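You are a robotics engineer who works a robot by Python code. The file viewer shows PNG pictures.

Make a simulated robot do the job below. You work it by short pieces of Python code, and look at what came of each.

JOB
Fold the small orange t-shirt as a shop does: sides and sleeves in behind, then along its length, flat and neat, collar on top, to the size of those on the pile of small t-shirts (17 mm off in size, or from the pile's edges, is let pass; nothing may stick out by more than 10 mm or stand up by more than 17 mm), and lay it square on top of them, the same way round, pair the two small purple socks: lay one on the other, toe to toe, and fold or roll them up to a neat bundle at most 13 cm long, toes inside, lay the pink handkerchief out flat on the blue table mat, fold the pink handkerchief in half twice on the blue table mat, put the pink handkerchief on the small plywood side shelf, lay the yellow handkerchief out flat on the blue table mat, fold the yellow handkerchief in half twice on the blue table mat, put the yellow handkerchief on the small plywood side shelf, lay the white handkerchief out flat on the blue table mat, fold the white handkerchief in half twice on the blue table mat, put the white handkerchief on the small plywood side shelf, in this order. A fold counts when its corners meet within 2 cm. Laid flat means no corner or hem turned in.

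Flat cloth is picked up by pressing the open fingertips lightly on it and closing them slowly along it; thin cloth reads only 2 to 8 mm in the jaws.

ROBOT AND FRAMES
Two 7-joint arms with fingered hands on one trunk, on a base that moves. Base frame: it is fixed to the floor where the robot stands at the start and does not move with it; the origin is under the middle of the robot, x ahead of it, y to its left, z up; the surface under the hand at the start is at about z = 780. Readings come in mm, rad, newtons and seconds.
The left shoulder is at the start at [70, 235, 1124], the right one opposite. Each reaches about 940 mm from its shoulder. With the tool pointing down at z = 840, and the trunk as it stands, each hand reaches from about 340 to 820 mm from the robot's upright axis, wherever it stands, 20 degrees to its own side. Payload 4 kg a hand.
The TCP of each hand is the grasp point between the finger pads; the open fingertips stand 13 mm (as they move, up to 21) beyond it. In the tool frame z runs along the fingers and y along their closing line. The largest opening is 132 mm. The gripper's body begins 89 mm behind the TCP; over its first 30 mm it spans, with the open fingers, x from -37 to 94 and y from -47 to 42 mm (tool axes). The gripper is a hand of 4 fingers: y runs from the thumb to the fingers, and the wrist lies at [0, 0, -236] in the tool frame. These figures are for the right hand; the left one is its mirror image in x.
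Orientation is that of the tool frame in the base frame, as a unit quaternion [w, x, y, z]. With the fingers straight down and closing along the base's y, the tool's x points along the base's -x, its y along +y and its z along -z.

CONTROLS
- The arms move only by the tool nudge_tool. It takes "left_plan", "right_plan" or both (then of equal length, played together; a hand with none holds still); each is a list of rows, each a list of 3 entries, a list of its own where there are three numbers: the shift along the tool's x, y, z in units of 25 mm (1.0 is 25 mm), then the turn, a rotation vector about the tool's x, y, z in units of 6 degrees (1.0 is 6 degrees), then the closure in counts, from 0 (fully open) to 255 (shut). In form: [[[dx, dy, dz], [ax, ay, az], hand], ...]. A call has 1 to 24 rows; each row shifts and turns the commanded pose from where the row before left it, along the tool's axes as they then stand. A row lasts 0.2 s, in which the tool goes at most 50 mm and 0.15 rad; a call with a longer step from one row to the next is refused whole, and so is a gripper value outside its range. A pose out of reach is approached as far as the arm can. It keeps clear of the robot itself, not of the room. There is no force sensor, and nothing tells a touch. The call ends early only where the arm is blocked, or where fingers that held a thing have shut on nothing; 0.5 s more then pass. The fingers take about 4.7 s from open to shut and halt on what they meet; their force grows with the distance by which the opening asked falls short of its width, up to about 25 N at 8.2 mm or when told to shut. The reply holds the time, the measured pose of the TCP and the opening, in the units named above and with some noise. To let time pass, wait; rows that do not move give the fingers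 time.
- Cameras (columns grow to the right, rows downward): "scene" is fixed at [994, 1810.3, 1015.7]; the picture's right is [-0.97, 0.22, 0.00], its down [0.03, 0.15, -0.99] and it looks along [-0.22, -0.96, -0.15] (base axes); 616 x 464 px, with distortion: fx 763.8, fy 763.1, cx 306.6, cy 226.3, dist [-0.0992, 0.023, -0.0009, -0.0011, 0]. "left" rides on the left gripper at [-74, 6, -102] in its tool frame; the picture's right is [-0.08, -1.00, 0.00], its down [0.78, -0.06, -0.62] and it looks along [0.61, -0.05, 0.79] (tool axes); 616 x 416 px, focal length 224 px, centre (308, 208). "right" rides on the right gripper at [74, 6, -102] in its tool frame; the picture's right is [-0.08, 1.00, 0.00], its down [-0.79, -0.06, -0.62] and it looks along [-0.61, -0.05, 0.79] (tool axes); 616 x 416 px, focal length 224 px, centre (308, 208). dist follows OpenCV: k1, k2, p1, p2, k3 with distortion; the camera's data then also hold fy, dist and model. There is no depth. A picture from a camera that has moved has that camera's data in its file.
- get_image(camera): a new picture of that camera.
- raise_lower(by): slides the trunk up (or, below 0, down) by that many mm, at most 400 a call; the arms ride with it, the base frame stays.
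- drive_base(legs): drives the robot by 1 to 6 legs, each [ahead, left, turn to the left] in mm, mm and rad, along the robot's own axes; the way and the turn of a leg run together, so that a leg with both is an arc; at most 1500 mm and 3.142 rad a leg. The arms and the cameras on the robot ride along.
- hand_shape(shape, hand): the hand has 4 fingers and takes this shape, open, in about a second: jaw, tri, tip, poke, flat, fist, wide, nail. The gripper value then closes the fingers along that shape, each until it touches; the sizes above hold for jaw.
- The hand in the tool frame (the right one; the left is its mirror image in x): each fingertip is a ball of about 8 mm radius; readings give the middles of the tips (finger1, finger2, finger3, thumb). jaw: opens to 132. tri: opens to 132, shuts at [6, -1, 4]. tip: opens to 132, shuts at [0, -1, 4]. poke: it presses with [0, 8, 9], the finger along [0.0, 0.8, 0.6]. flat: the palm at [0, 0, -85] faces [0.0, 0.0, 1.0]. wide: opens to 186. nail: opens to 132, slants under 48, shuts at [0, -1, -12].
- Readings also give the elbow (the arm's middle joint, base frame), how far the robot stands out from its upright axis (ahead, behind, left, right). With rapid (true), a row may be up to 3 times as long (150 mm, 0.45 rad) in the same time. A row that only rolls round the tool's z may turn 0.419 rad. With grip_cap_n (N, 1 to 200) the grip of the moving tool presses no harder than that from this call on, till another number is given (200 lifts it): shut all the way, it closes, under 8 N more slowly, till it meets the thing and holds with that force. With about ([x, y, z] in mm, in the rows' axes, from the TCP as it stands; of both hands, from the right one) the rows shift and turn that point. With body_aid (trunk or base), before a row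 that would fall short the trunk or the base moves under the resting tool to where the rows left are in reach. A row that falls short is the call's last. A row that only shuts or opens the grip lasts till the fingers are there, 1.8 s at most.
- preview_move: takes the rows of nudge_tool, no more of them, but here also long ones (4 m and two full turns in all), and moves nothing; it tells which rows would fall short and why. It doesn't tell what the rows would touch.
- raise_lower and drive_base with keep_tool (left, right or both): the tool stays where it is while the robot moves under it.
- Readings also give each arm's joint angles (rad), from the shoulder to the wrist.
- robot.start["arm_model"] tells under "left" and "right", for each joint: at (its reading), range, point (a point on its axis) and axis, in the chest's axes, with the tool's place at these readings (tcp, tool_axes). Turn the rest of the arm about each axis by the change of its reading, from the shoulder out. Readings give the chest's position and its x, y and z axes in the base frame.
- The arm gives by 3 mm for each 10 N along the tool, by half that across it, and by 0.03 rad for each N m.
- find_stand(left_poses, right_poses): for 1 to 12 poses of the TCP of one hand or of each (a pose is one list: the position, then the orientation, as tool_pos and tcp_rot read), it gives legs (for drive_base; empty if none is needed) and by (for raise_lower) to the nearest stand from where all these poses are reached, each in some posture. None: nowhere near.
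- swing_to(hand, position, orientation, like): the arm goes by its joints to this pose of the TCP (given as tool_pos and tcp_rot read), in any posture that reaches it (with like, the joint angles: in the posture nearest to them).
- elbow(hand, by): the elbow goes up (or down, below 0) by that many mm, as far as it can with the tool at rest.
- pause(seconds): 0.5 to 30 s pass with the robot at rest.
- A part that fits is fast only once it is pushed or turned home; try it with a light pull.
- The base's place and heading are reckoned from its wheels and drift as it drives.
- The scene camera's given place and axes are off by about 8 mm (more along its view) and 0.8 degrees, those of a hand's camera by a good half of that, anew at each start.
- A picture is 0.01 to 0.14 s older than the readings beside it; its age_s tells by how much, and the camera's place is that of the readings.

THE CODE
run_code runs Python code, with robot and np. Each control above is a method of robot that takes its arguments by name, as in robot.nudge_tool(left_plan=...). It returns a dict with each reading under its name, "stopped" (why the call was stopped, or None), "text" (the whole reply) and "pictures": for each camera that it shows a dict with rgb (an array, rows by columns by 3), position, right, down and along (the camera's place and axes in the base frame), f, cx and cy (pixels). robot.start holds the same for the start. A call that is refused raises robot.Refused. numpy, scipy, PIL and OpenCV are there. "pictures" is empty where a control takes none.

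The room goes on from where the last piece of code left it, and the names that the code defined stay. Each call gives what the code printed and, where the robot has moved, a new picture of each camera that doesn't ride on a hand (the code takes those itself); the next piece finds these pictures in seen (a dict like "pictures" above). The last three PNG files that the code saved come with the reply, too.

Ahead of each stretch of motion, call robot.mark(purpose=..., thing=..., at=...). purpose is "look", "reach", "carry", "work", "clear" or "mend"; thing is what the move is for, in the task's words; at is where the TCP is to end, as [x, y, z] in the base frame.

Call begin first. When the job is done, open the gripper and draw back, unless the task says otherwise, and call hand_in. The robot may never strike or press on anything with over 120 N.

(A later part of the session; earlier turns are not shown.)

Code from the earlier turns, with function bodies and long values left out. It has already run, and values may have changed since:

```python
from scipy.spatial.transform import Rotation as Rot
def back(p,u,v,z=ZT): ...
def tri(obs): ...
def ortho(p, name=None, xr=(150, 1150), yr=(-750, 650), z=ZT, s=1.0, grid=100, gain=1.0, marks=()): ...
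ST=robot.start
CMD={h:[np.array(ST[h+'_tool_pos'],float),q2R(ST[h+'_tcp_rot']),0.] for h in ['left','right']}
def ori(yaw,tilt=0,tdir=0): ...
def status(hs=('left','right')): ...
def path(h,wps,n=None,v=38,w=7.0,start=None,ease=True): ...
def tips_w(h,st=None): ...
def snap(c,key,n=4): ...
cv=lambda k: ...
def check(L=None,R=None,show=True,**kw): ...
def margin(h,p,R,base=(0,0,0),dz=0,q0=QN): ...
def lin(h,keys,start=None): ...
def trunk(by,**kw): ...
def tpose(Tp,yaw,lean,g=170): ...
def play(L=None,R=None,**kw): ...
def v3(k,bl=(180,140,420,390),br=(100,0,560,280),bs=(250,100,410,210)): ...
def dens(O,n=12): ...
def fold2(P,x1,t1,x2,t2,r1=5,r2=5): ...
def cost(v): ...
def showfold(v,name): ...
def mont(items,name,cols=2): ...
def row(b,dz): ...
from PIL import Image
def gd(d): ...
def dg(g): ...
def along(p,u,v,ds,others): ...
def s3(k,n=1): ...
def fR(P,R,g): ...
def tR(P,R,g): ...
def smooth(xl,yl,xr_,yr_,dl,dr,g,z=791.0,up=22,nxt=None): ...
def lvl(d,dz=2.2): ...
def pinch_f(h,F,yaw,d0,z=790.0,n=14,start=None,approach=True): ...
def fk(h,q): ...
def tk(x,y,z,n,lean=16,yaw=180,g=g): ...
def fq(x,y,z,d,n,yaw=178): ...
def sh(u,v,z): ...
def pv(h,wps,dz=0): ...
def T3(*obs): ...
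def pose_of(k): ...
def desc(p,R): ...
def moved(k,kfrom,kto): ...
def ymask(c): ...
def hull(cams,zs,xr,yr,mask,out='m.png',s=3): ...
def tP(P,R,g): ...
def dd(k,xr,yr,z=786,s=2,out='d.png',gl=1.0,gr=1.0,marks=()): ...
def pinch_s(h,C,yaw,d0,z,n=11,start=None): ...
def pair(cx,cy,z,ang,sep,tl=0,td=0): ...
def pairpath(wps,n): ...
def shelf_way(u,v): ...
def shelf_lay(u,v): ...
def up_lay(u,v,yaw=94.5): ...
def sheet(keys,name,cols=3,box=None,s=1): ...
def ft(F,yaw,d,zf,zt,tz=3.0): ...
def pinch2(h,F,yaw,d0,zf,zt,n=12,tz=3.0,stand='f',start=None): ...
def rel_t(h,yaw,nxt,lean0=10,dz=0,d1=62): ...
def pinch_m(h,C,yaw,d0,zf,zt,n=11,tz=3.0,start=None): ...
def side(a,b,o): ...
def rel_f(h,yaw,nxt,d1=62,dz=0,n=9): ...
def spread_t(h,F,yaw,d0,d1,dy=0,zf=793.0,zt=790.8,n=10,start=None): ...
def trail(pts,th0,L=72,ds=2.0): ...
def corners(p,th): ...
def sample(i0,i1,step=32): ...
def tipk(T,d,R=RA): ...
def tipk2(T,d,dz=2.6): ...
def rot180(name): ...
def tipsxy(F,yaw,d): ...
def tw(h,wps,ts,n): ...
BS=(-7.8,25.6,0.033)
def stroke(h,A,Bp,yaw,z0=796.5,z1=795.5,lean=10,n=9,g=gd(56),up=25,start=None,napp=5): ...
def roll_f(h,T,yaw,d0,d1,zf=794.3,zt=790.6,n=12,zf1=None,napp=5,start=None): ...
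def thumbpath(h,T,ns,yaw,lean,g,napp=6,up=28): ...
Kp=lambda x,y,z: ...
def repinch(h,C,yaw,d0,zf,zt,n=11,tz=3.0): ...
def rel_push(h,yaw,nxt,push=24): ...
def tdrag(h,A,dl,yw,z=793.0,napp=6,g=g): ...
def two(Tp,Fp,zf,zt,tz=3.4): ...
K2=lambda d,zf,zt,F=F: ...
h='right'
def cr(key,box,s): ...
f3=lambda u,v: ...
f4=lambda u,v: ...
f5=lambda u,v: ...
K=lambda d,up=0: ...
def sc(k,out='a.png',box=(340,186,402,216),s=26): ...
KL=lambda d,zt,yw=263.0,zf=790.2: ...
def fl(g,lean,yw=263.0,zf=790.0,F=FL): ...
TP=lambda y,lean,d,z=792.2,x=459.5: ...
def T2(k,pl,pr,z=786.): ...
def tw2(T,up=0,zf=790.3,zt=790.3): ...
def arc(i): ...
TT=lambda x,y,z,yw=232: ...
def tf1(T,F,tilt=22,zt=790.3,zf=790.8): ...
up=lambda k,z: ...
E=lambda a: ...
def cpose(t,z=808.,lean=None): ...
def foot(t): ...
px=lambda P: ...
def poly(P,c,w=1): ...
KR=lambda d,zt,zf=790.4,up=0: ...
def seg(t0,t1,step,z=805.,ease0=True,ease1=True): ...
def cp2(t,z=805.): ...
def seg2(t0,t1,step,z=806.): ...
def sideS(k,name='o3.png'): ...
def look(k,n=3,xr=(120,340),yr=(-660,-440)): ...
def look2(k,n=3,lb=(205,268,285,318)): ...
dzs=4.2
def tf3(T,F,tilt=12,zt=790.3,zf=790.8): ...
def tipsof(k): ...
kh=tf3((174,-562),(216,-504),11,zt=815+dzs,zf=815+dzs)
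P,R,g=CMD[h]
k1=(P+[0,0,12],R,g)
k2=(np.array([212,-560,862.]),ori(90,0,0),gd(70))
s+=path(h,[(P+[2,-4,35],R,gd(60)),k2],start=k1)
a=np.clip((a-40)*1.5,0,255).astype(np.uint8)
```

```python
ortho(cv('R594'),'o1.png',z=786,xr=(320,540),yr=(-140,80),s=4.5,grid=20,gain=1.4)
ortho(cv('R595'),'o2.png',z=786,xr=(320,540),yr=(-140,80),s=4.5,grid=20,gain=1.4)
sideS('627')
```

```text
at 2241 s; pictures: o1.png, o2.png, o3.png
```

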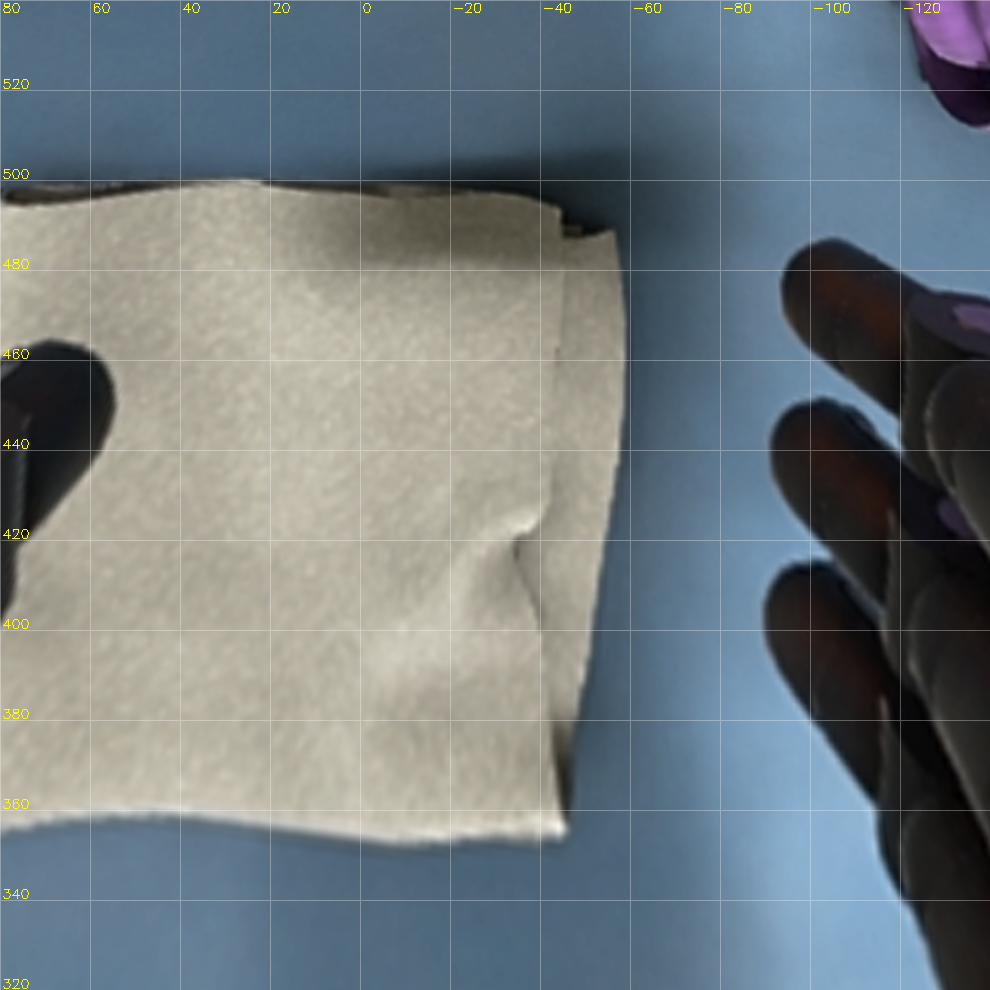

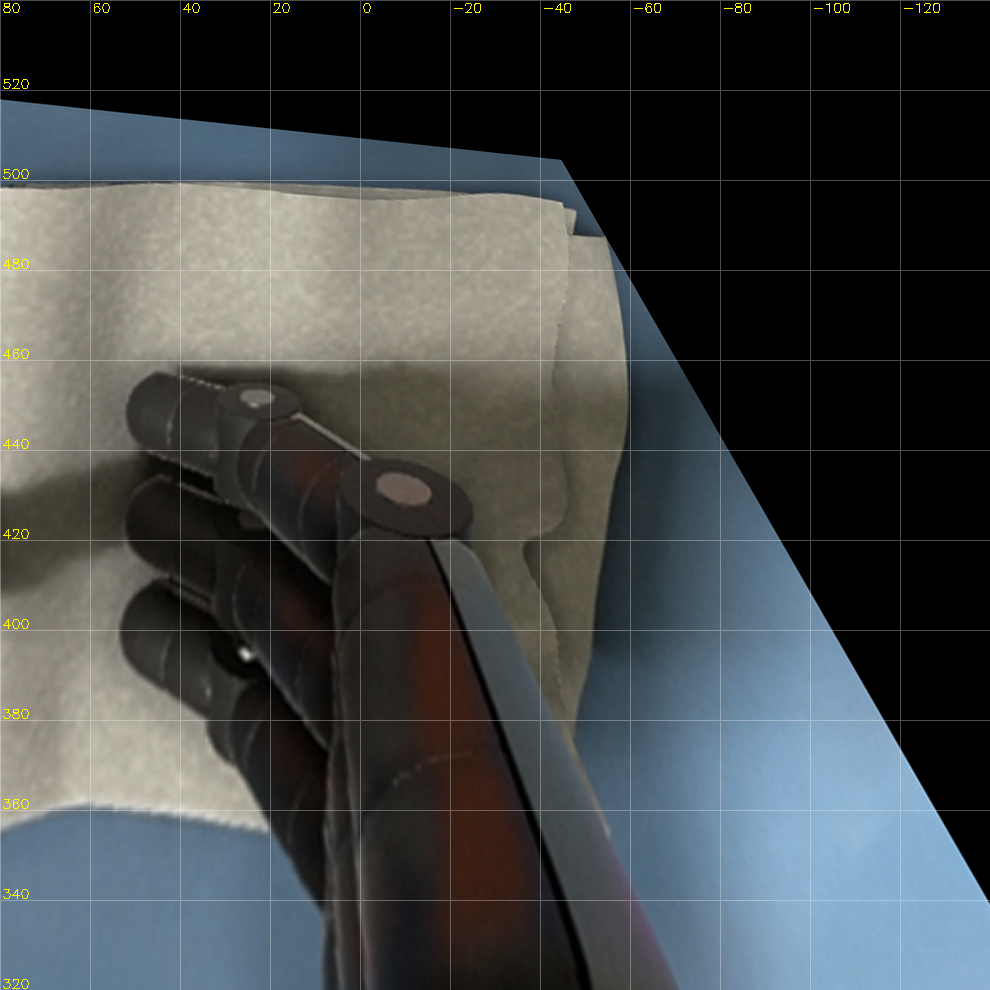

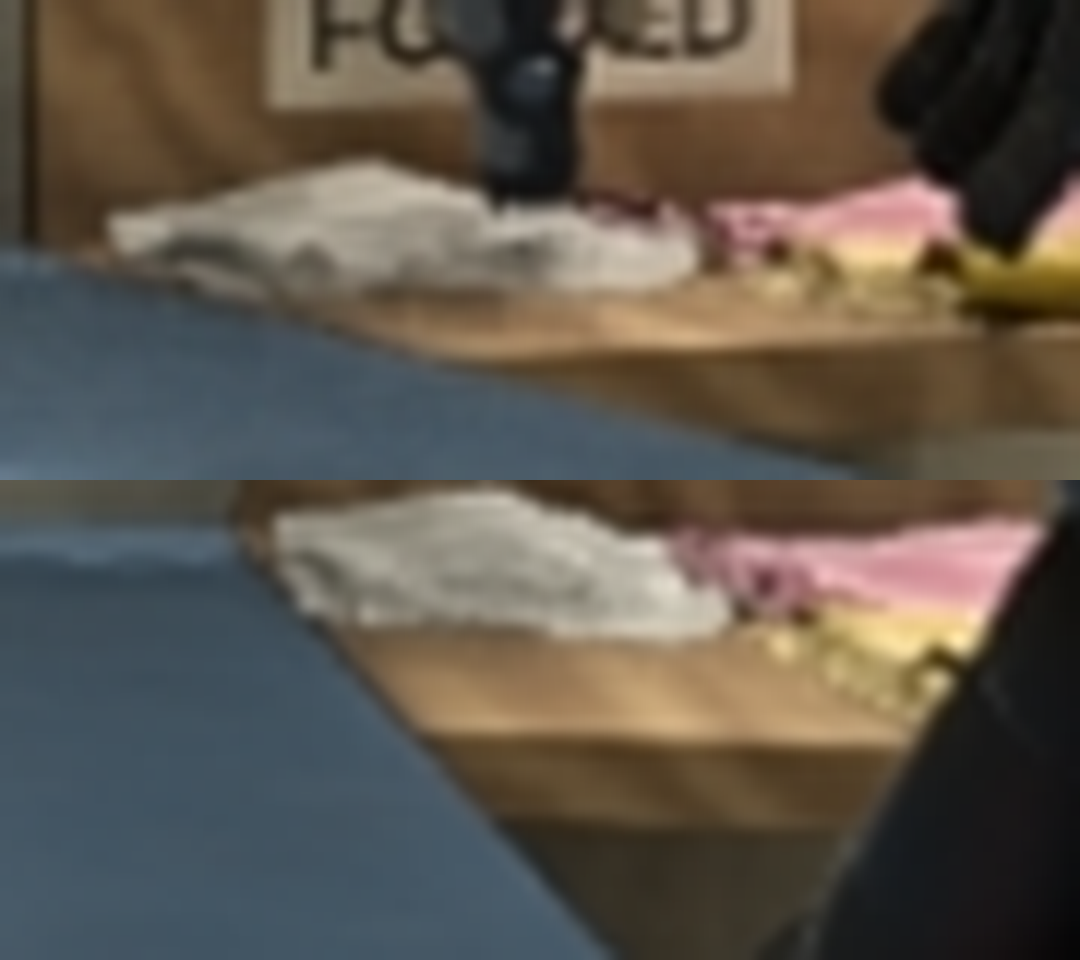

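```python
for p,t in (((185,-565,845),35),((175,-565,840),40),((190,-565,835),45),((170,-565,850),30)):
    R=ori(92,t,2); p=np.array(p,float); cam=p+R.apply([74,6,-102])
    print(p,t,'cam',np.round(cam),'elev',np.degrees(np.arctan2(cam[2]-788,165-cam[0])).round(),'low',np.round(p+R.apply([94,0,-89])),margin(h,p,R,base=BS,q0=ST['right_joint angles']))
    check(R=path(h,[(p,R,gd(90))]))
```

```text
[ 185. -565.  845.] 35 cam [  66. -563.  886.] elev 45.0 low [  57. -569.  864.] (np.float64(0.3500000000000001), array([ 0.3,  2.2, -2. ,  2.1,  0.6,  0.2, -0.2]), array([  19.2, -508. , 1380.7]))
every row is in reach
[ 175. -565.  840.] 40 cam [  53. -563.  871.] elev 36.0 low [  46. -570.  848.] (np.float64(0.3500000000000001), array([ 0.6,  2.2, -2.2,  2.1,  0.6,  0.3, -0.2]), array([ -21.4, -507.6, 1360.7]))
every row is in reach
[ 190. -565.  835.] 45 cam [  65. -563.  855.] elev 34.0 low [  61. -570.  831.] (np.float64(0.3498197761950905), array([ 0.5,  2.1, -2.2,  2. ,  0.8,  0.2, -0.2]), array([  -2.1, -523.9, 1337.9]))
every row is in reach
[ 170. -565.  850.] 30 cam [  55. -563.  901.] elev 46.0 low [  44. -569.  880.] (np.float64(0.3499999999994885), array([ 0.1,  2.2, -1.9,  2.1,  0.7,  0.2, -0.1]), array([  74.2, -506.9, 1393. ]))
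every row is in reach
at 2241 s; pictures: scene
```

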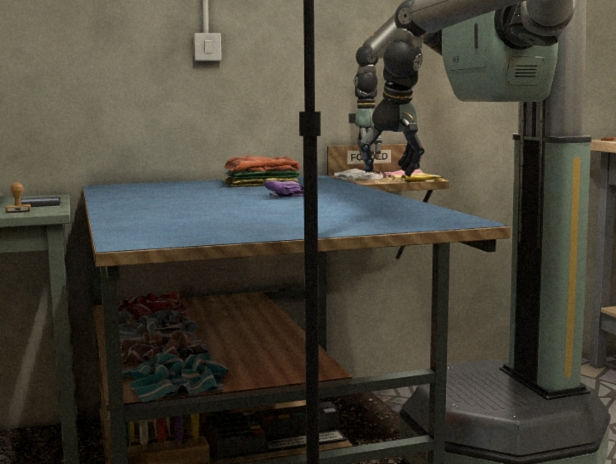

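```python
g=(np.array([168,-565,843.]),ori(92,42,2),gd(100))
s=path(h,[g])
robot.mark(purpose='look',thing='white handkerchief',at=[float(v) for v in g[0]])
play(R=s,quiet=True)
status(('right',)); snap('right','R628',14); print(cv('R628')['position'])
a=np.array(cr('R628',(170,50,450,190),5)).astype(float); a=np.clip((a-20)*1.3,0,255).astype(np.uint8); Image.fromarray(a).save('o1.png')
cr('R628',(0,0,616,416),2).save('o2.png')
```

```text
right pos [ 167.7 -564.2  838.8] err [-0.3  0.8 -4.2] rot err deg [0.4 0.2 0.1] w 81.5 g 96.5909090909091 
   q [0.956, 2.398, -2.243, 2.042, 0.264, 0.36, -0.396] elbow [-126.0, -466.0, 1332.1] 
   tips [[22.5, 49.3, 4.9], [0.5, 48.0, 5.8], [-23.2, 49.0, 5.8], [0.1, -49.9, 2.2]]
t 2243.1 base [-7.8, 25.6, 0.033] chest [6.9, 26.8, 1211.2] stopped None
[  38.8 -564.6  869.1]
at 2243 s; pictures: scene, o1.png, o2.png
```

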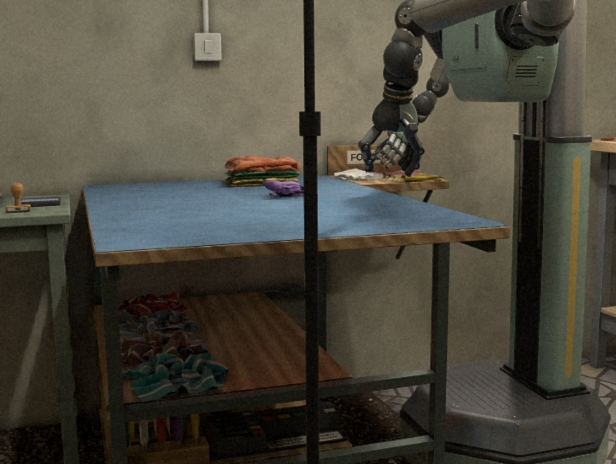

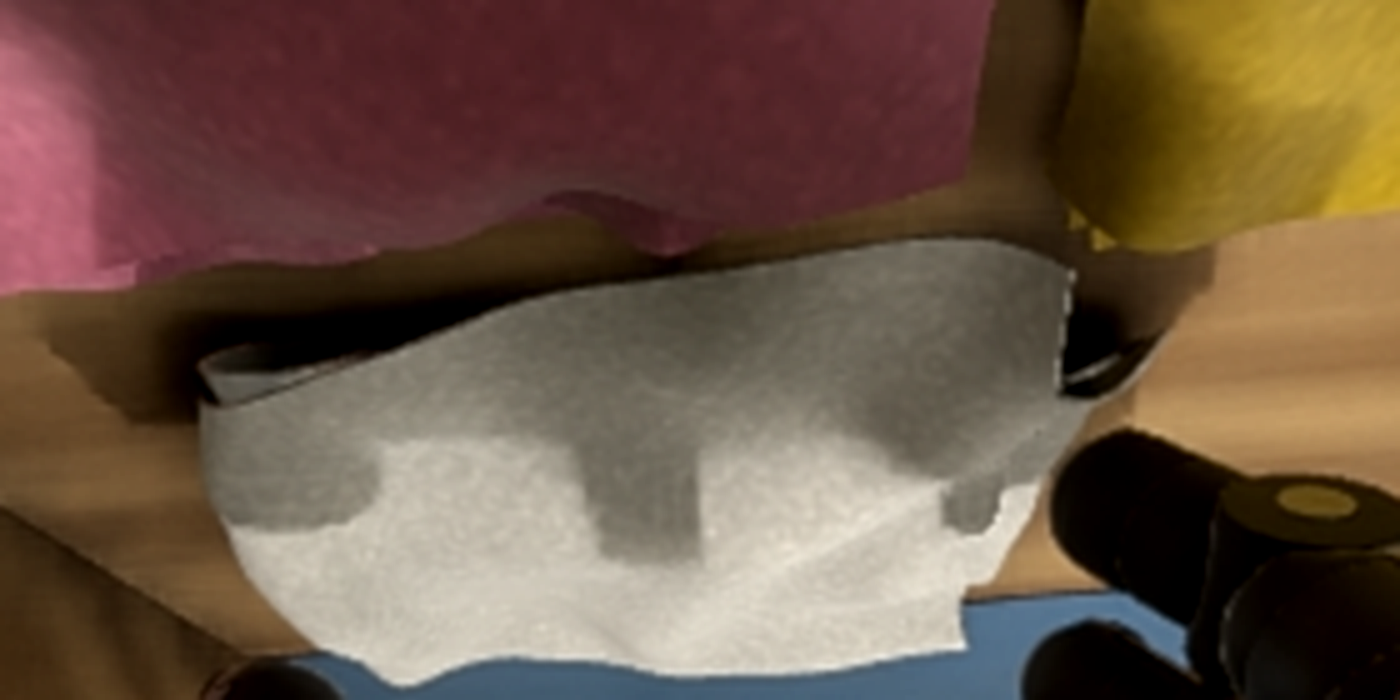

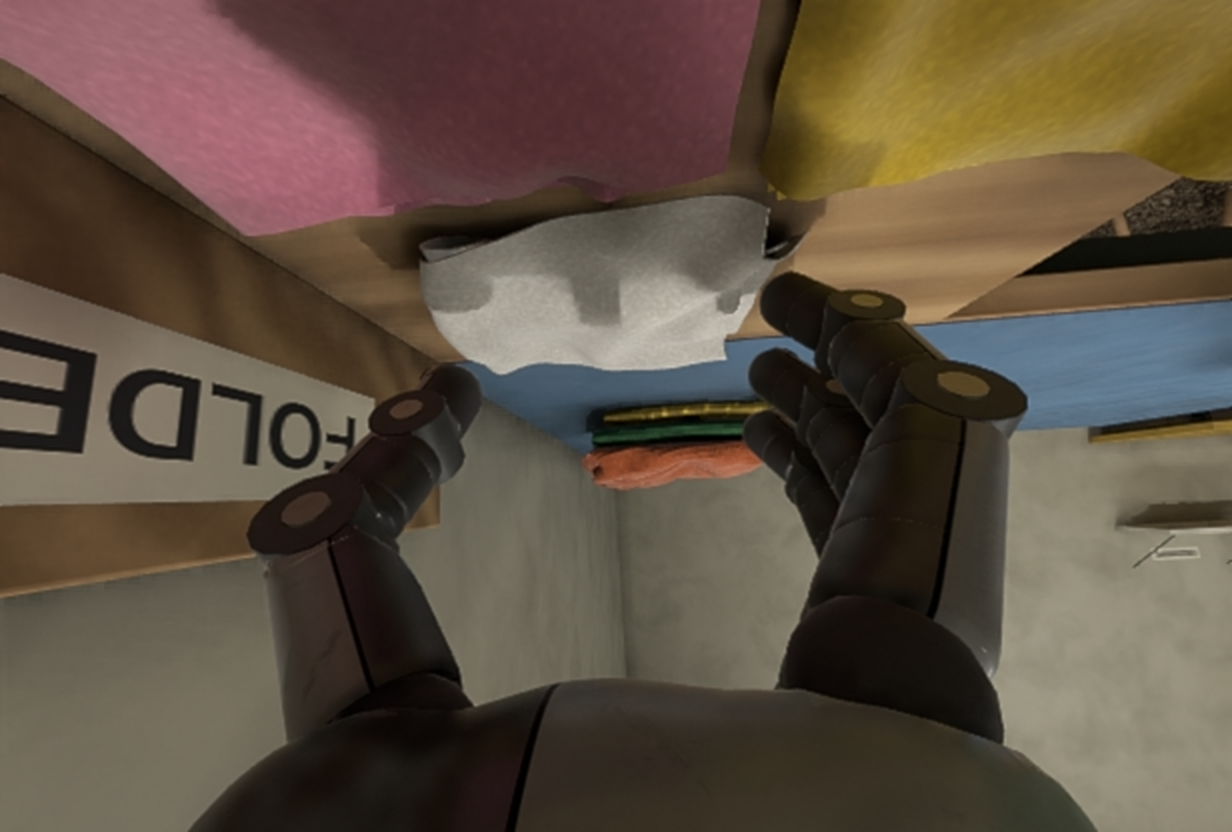

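```python
snap('right','R629',30)
def gam(im,g=0.5): return Image.fromarray((255*(np.array(im)/255.)**g).astype(np.uint8))
a=gam(cr('R629',(195,95,275,150),14).rotate(180)); b=gam(cr('R629',(350,85,420,145),14).rotate(180))
a.save('o1.png'); b.save('o2.png')
c=cv('R629'); c0=cv('R627')
a=gam(cr('R627',(340,60,410,130),14),1.3); a.save('o3.png')
```

```text
at 2243 s; pictures: o1.png, o2.png, o3.png
```

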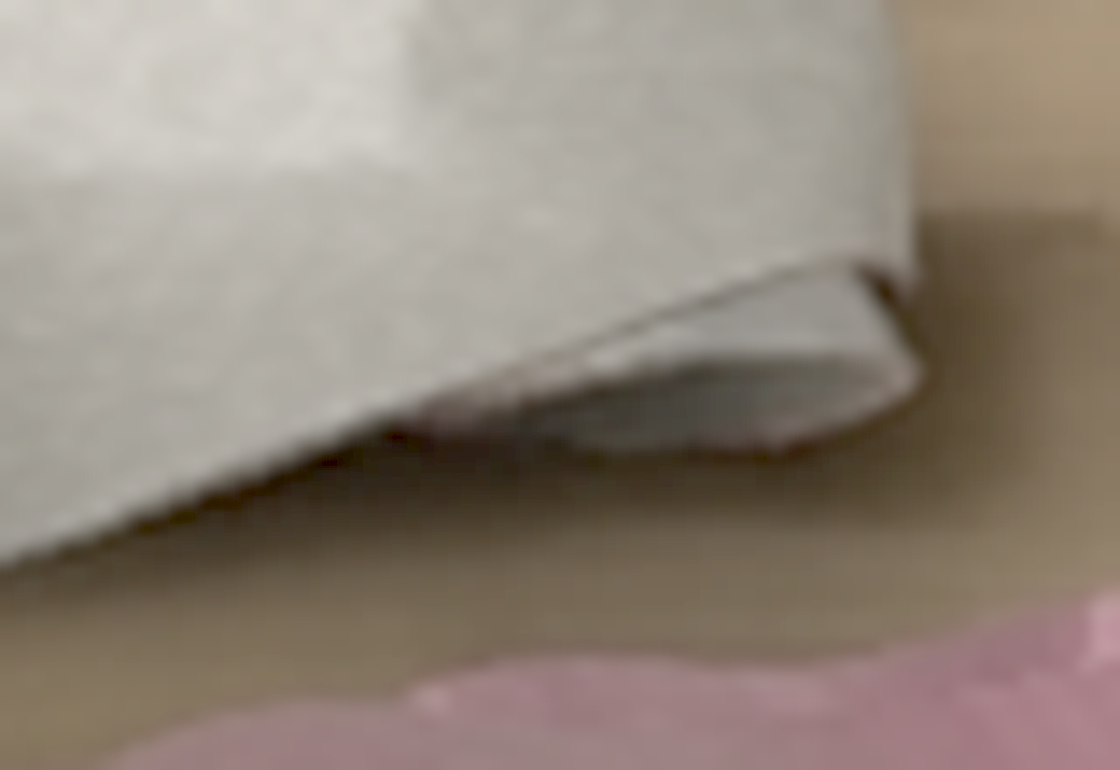

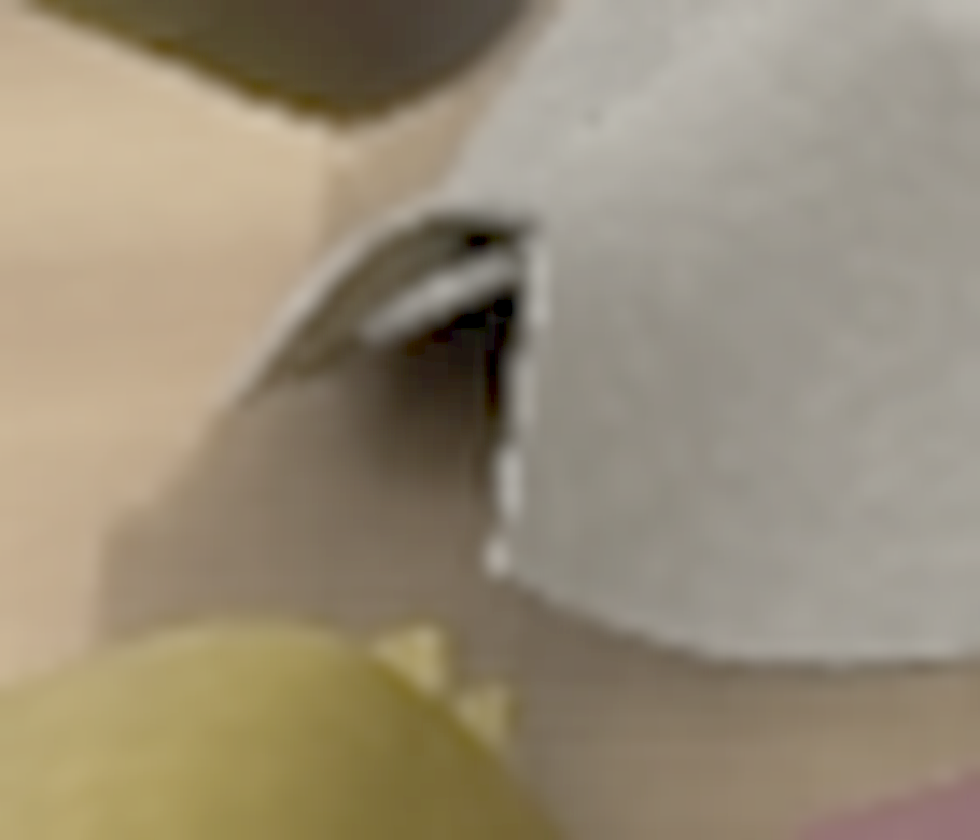

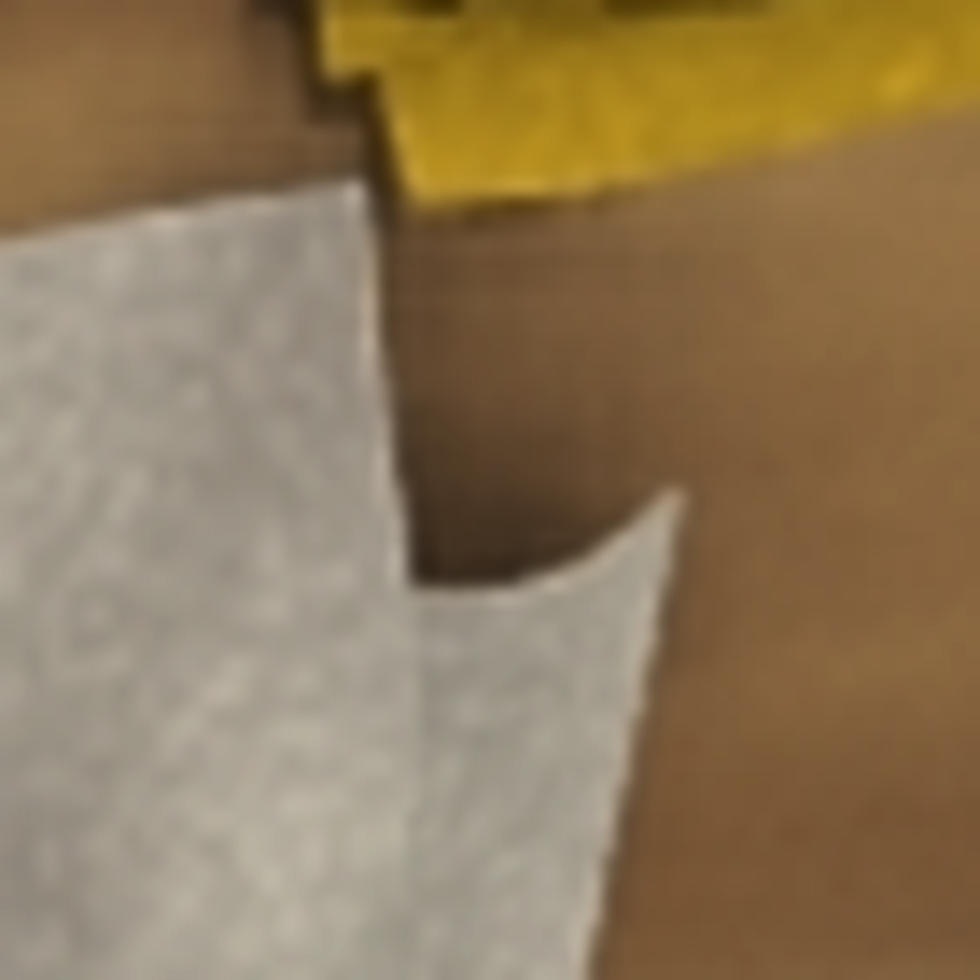

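```python
c=cv('R629'); c0=cv('R627')
print('C',tri([(c,403.2-.5,116.1-.5),(c0,388.4-.5,95-.5)])); print('B',tri([(c,384.5-.5,104.4-.5),(c0,365.5-.5,73.2-.5)]))
print('D',[np.round(back(c,393.7-.5,121.1-.5,z)) for z in (783,786,789)])
TQ=lambda x,y,z,yw=66: tpose((x,y,z+dzs),yw,12,gd(100))
kh=TQ(165,-538,815); k1=TQ(165,-538,789)
s=path(h,[(np.array([178,-535,858.]),ori(78,26,20),gd(100)),kh]); s+=lin(h,[k1+(4,),k1+(1,)],start=kh)
print(min(tipsof(a)[:,2].min() for a in s[:-5]))
robot.mark(purpose='mend',thing='white handkerchief',at=[float(v) for v in k1[0]])
play(R=s,quiet=True)
def look3(k,n=4):
    status(('right',)); print(tips_w(h)); snap('right','R'+k,n)
    ortho(cv('R'+k),'o1.png',z=786,xr=(130,320),yr=(-660,-470),s=5,grid=10,gain=1.2)
    cr('R'+k,(130,60,430,280),4).save('o2.png'); print('cam',cv('R'+k)['position'])
look3('630')
```

```text
C (array([ 174.2, -498.6,  786. ]), [array([ 0.3, -0. ]), array([-0.2,  0.1])])
B (array([ 159. , -516.5,  787.1]), [array([-0.4,  0. ]), array([ 0.3, -0.1])])
D [array([ 185., -501.,  783.]), array([ 180., -503.,  786.]), array([ 175., -505.,  789.])]
819.0
right pos [ 184.4 -493.4  805.9] err [-0.4  0.  -1.6] rot err deg [-0.2  0.1 -0.1] w 81.2 g 96.5909090909091 
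   q [0.524, 2.161, -1.546, 2.169, -0.44, 0.183, 0.48] elbow [-1.0, -514.9, 1356.0] 
   tips [[22.5, 49.3, 4.9], [0.5, 48.0, 5.8], [-23.2, 49.0, 5.8], [0.1, -49.9, 2.2]]
t 2246.3 base [-7.8, 25.6, 0.033] chest [7.3, 28.0, 1211.5] stopped None
[[ 184.  -439.2  811.1]
 [ 203.6 -449.2  810. ]
 [ 225.7 -458.   810.2]
 [ 164.5 -537.5  793.6]]
cam [ 108.2 -478.6  912.7]
at 2246 s; pictures: scene, o1.png, o2.png
```

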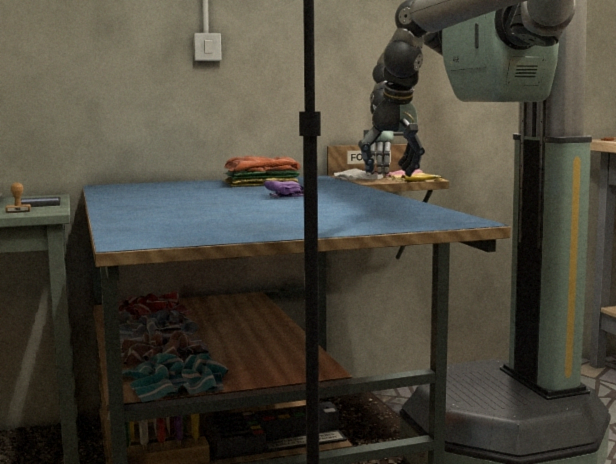

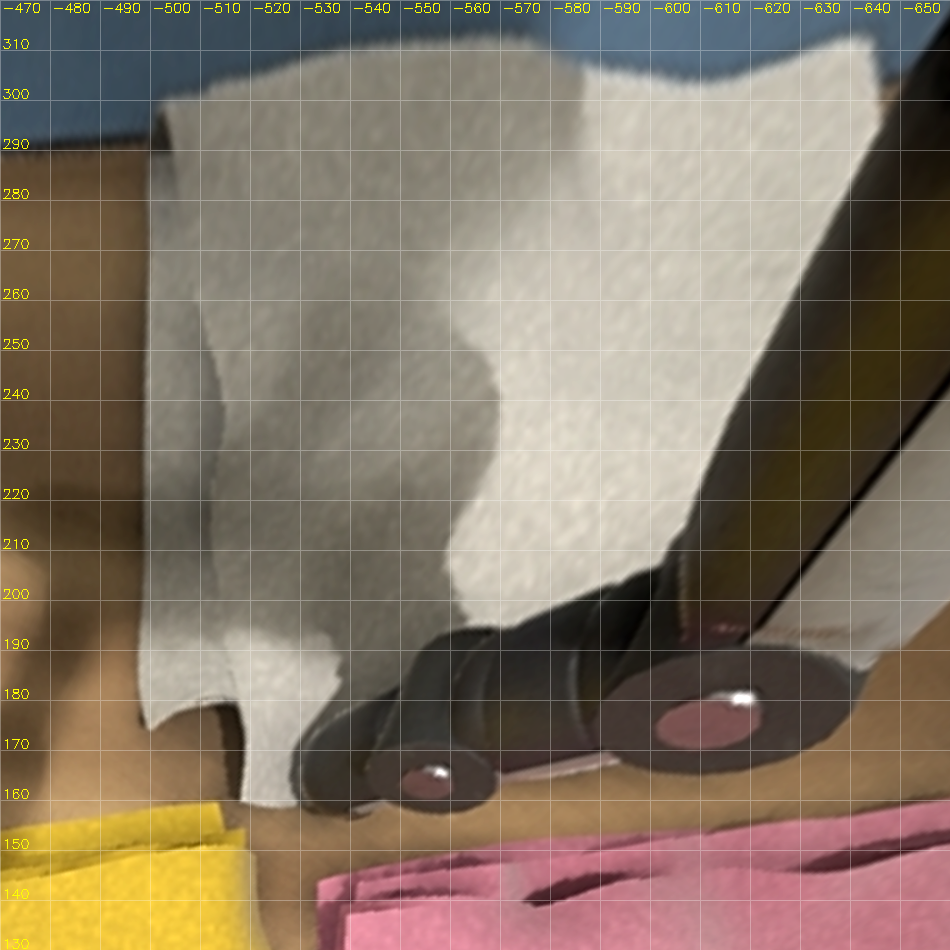

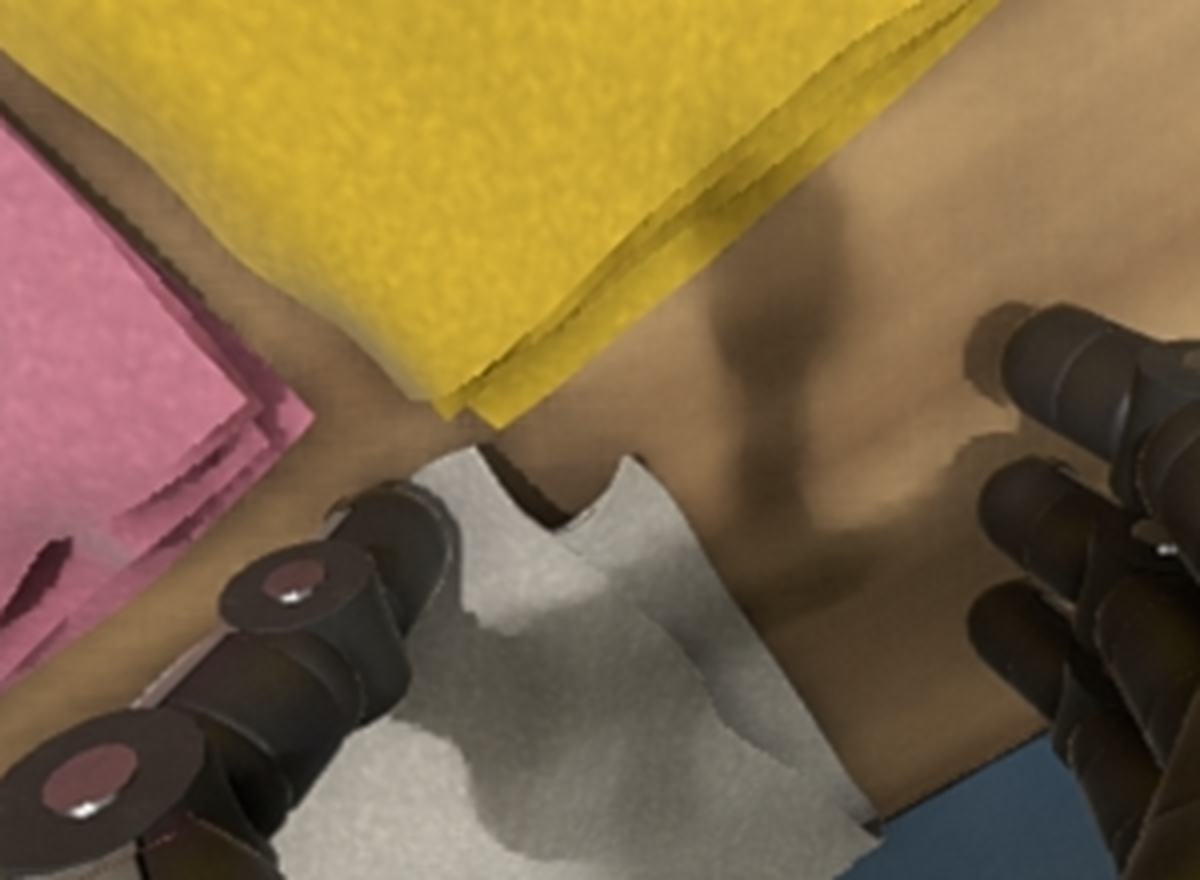

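```python
k2=TQ(175,-524,789.3)
s=lin(h,[k2+(6,),k2+(1,)])
robot.mark(purpose='mend',thing='white handkerchief',at=[float(v) for v in k2[0]])
play(R=s,quiet=True)
look3('631')
```

```text
right pos [ 194.  -480.   806.2] err [-0.8 -0.6 -1.6] rot err deg [-0.7  0.4 -0.2] w 82.2 g 96.5909090909091 
   q [0.522, 2.149, -1.51, 2.206, -0.466, 0.141, 0.52] elbow [2.0, -517.1, 1353.0] 
   tips [[22.5, 49.3, 4.9], [0.5, 48.0, 5.8], [-23.2, 49.0, 5.8], [0.2, -51.0, 4.3]]
t 2247.8 base [-7.8, 25.6, 0.033] chest [7.2, 27.6, 1211.4] stopped None
[[ 193.7 -425.8  811. ]
 [ 213.3 -435.8  809.9]
 [ 235.4 -444.7  810. ]
 [ 173.6 -524.8  792. ]]
cam [ 118.2 -464.6  913.2]
at 2248 s; pictures: scene, o1.png, o2.png
```

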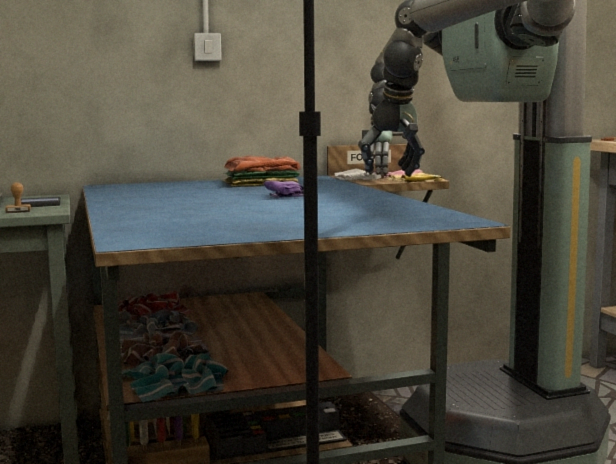

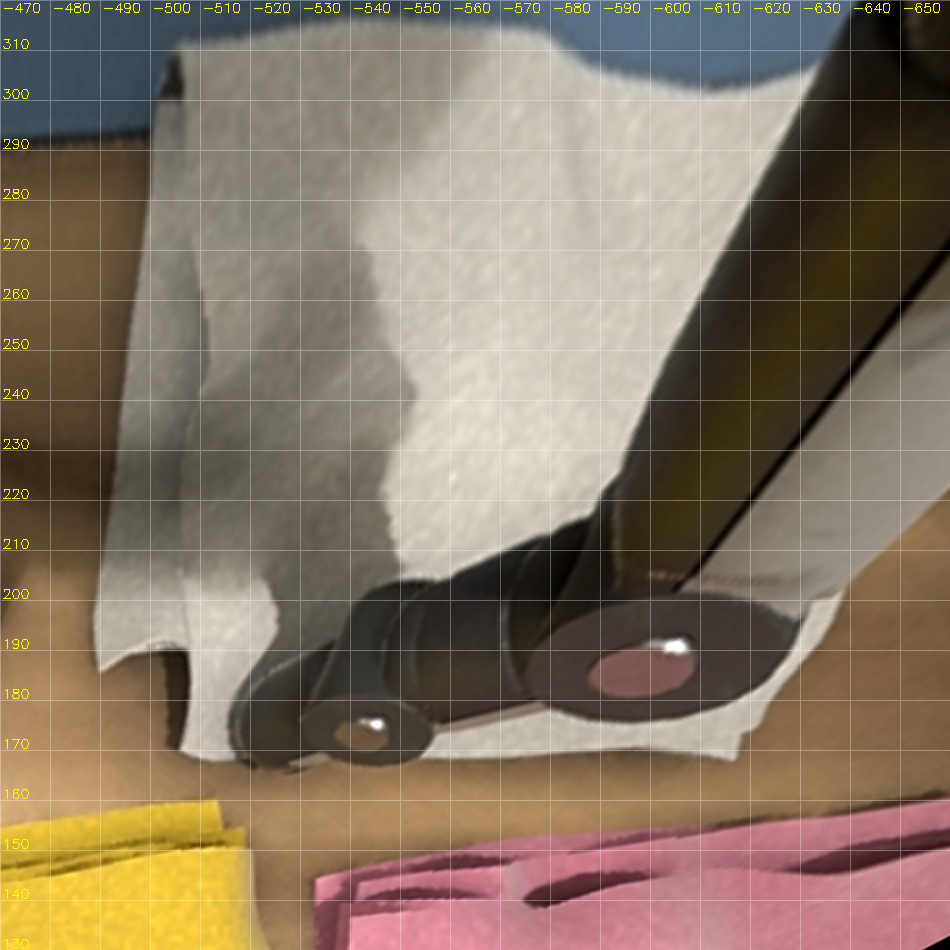

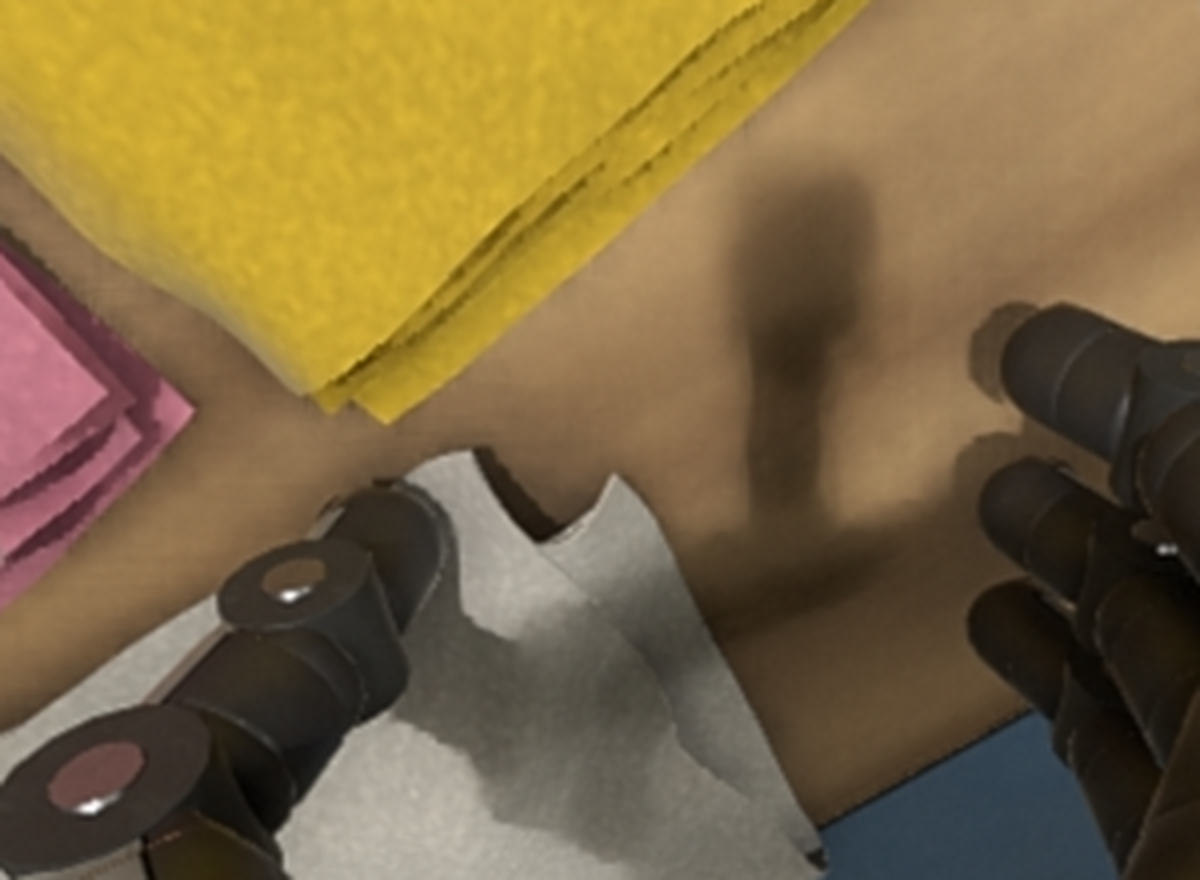

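```python
up=TQ(175,-524,815)
for p,t in (((225,-500,830),46),((225,-510,832),42)):
    R=ori(-8,t,262); p=np.array(p,float); cam=p+R.apply([74,6,-102])
    print(p,t,'cam',np.round(cam),'elev',np.degrees(np.arctan2(cam[2]-786,cam[1]+495)).round(),'low',np.round(p+R.apply([94,0,-89])),margin(h,p,R,base=BS,q0=ST['right_joint angles']))
    s=lin(h,[up+(2,)]); s+=path(h,[(np.array([212,-500,845.]),ori(30,20,275),gd(100)),(p,R,gd(100))],start=up)
    print(min(tipsof(a)[:,2].min() for a in s[2:]),check(R=s))
```

```text
[ 225. -500.  830.] 46 cam [ 248. -377.  848.] elev 28.0 low [ 243. -372.  824.] (np.float64(0.020025852123334298), array([-0.6,  1.5, -0.6,  2.4,  1.1, -2. ,  0.3]), array([  99.7, -556.9, 1172.2]))
right hand would fall short: row 16, 17 (row 16: joint 5, 7 at its end (1 is at the shoulder); short by 2.0 mm and 0.052 rad; another posture of the arm reaches the last pose; with body_aid the robot looks for a place from which the rows are in reach)
810.0 False
[ 225. -510.  832.] 42 cam [ 248. -389.  858.] elev 34.0 low [ 243. -382.  835.] (np.float64(-0.18749939144143213), array([-0.9,  2. ,  0.1,  2.4, -1.5, -0.6,  3. ]), array([ 232.3, -517.8, 1275.2]))
every row is in reach
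813.0 True
at 2248 s; pictures: scene
```

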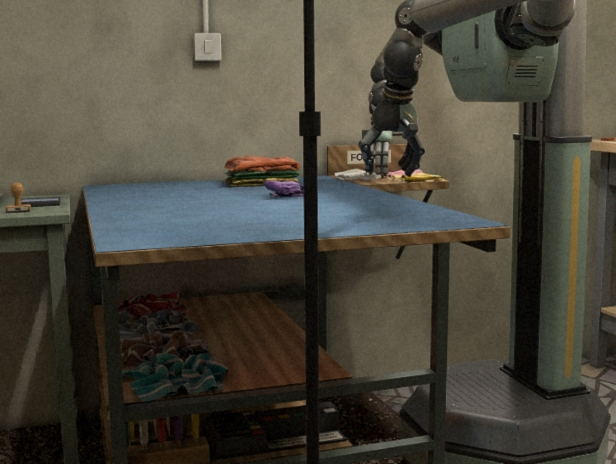

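```python
q0=ST['right_joint angles']
for dz in (0,80,140):
  for yw_,p,t in ((-8,(225,-500,830),46),(15,(215,-500,830),46),(30,(205,-505,830),46)):
    R=ori(yw_,t,yw_+270); p=np.array(p,float); cam=p+R.apply([74,6,-102])
    print(dz,yw_,'cam',np.round(cam),margin(h,p,R,base=BS,dz=dz,q0=q0))
  k=tf1((196,-496),(285,-518),14); print('  spread',margin(h,k[0],k[1],base=BS,dz=dz,q0=q0))
```

```text
0 -8 cam [ 248. -377.  848.] (np.float64(0.020025852123334298), array([-0.6,  1.5, -0.6,  2.4,  1.1, -2. ,  0.3]), array([  99.7, -556.9, 1172.2]))
0 15 cam [ 189. -378.  848.] (np.float64(-0.11422477424451341), array([-1.2,  2. , -0.6,  2.5,  1.2, -1.6,  0.6]), array([ 223.7, -527.7, 1236.1]))
0 30 cam [ 148. -394.  848.] (np.float64(-0.18473309905726268), array([ 0.9,  1.8, -2.6,  2.5,  1.5, -1.1, -0.3]), array([  38.4, -556.6, 1217.3]))
  spread (np.float64(0.25884768320783413), array([ 0.8,  1.9, -1.4,  2.3, -1.1, -0.4,  2.5]), array([  41.7, -553.2, 1260.6]))
80 -8 cam [ 248. -377.  848.] (np.float64(0.1410848750949123), array([-0.4,  1.3, -0.8,  2.2,  1. , -1.9,  0.3]), array([  73.5, -542.2, 1181.2]))
80 15 cam [ 189. -378.  848.] (np.float64(0.1725346920046964), array([-0.3,  1.6, -1.1,  2.3,  0.3, -1.5,  1. ]), array([ 100.9, -557.9, 1265.1]))
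80 30 cam [ 148. -394.  848.] (np.float64(8.998351007871719e-06), array([-1.2,  1. , -0.3,  2.3,  1.3, -1. , -0.6]), array([ -63.1, -512.1, 1189.4]))
  spread (np.float64(0.42327461594344706), array([ 1.4,  1.7, -2.1,  2.1, -1. , -0.5,  2.4]), array([  56.4, -558.3, 1280.4]))
140 -8 cam [ 248. -377.  848.] (np.float64(-0.25146974785528525), array([ 1.2,  1.1, -2.3,  2. , -1.5, -0.8,  3. ]), array([ 259. , -497.4, 1261. ]))
140 15 cam [ 189. -378.  848.] (np.float64(0.3625543572808696), array([ 0.7,  1.4, -2.2,  2.2,  0.6, -1.5,  0.8]), array([ 132.9, -546.1, 1269.3]))
140 30 cam [ 148. -394.  848.] (np.float64(0.1205051772672352), array([-0.8,  1.2, -0.7,  2.1,  1.3, -1. , -0.4]), array([  -6.2, -523.7, 1222.6]))
  spread (np.float64(0.5595828785361918), array([ 1. ,  1.6, -2. ,  2. , -0.7, -0.5,  2.4]), array([ 106.3, -557.6, 1325.2]))
at 2248 s; pictures: none, as the robot has not moved
```

```python
p=np.array([212,-492,833.]); R=ori(12,46,282)
robot.mark(purpose='look',thing='white handkerchief',at=[float(v) for v in p])
trunk(120)
s=path(h,[(p,R,gd(100))])
print(min(tipsof(a)[:,2].min() for a in s))
play(R=s,quiet=True)
status(('right',)); snap('right','R632',24); print(cv('R632')['position'])
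cr('R632',(0,0,616,416),2).save('o2.png')
gam(cr('R632',(150,50,450,190),4).rotate(180),0.7).save('o1.png')
```

```text
None [9.5, 26.8, 1331.0] [-810.0, 130.0]
813.0
right pos [ 211.8 -491.7  834. ] err [-0.2  0.3  1. ] rot err deg [-0.  -0.1 -0.1] w 81.5 g 96.5909090909091 
   q [-0.745, 1.038, -0.072, 2.185, -1.285, -1.613, 1.862] elbow [-16.2, -506.9, 1179.1] 
   tips [[22.5, 49.3, 4.9], [0.5, 48.0, 5.8], [-23.2, 49.0, 5.8], [0.5, -49.7, 3.6]]
t 2256.3 base [-7.8, 25.6, 0.033] chest [9.1, 27.4, 1332.0] stopped None
[ 188.  -363.9  854.9]
at 2256 s; pictures: scene, o2.png, o1.png
```

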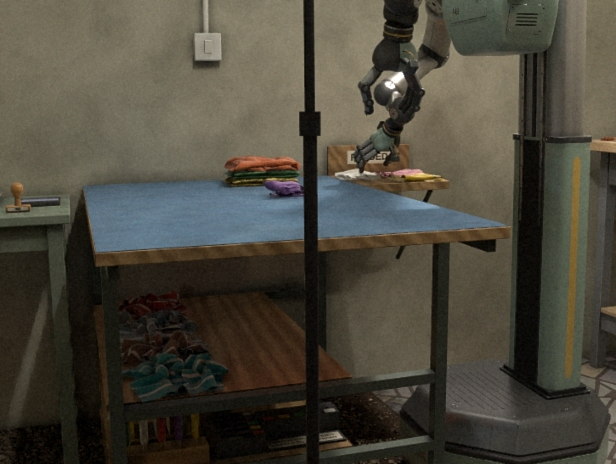

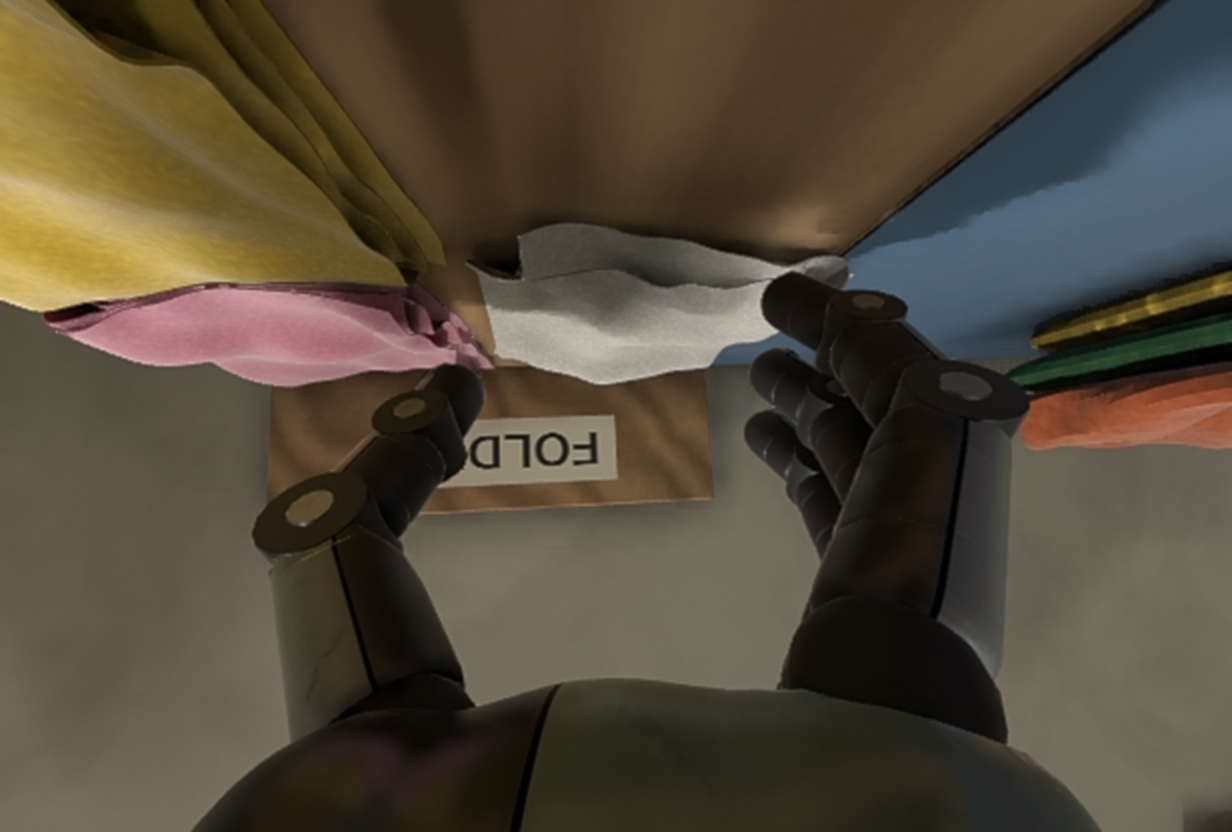

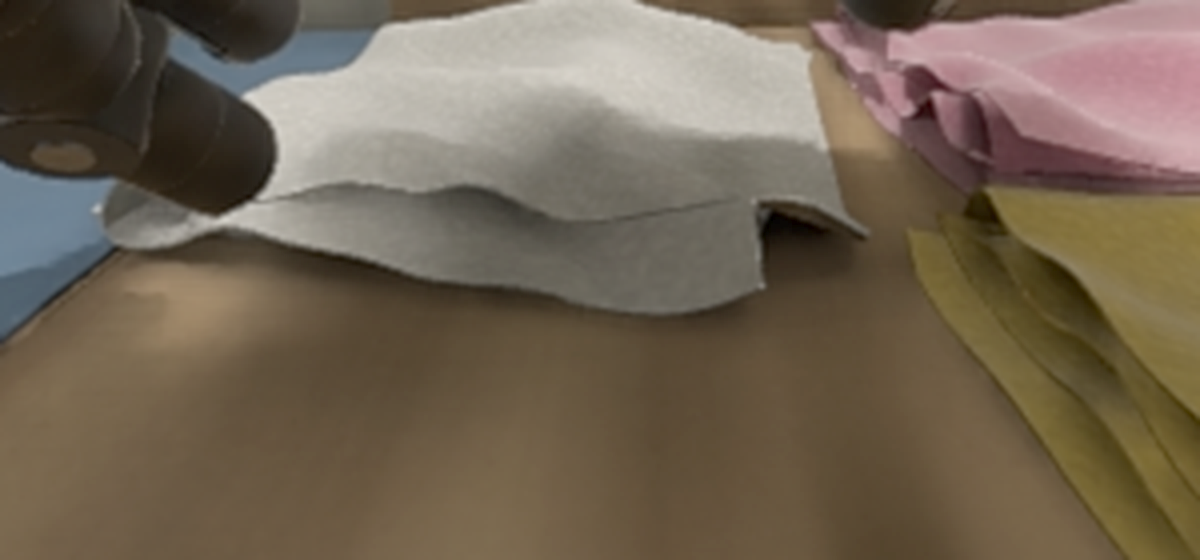

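```python
gam(cr('R632',(225,105,285,150),18).rotate(180),0.45).save('o1.png')
c=cv('R632')
for nm,uv in (('B',(233.5,130.3)),('C',(259,117.5)),('top+x',(423,135)),('bot+x',(426.5,137))):
    print(nm,[np.round(back(c,*uv,z)) for z in (783,786,790,794)])
gam(cr('R600',(460,20,520,65),18),0.8).save('o2.png')
gam(cr('R626b',(300,140,345,185),22),0.7).save('o3.png')
```

```text
B [array([ 165., -518.,  783.]), array([ 166., -512.,  786.]), array([ 167., -503.,  790.]), array([ 169., -495.,  794.])]
C [array([ 183., -499.,  783.]), array([ 183., -494.,  786.]), array([ 184., -486.,  790.]), array([ 184., -479.,  794.])]
top+x [array([ 310., -517.,  783.]), array([ 305., -510.,  786.]), array([ 298., -502.,  790.]), array([ 291., -493.,  794.])]
bot+x [array([ 316., -520.,  783.]), array([ 310., -514.,  786.]), array([ 303., -505.,  790.]), array([ 296., -496.,  794.])]
at 2256 s; pictures: o1.png, o2.png, o3.png
```

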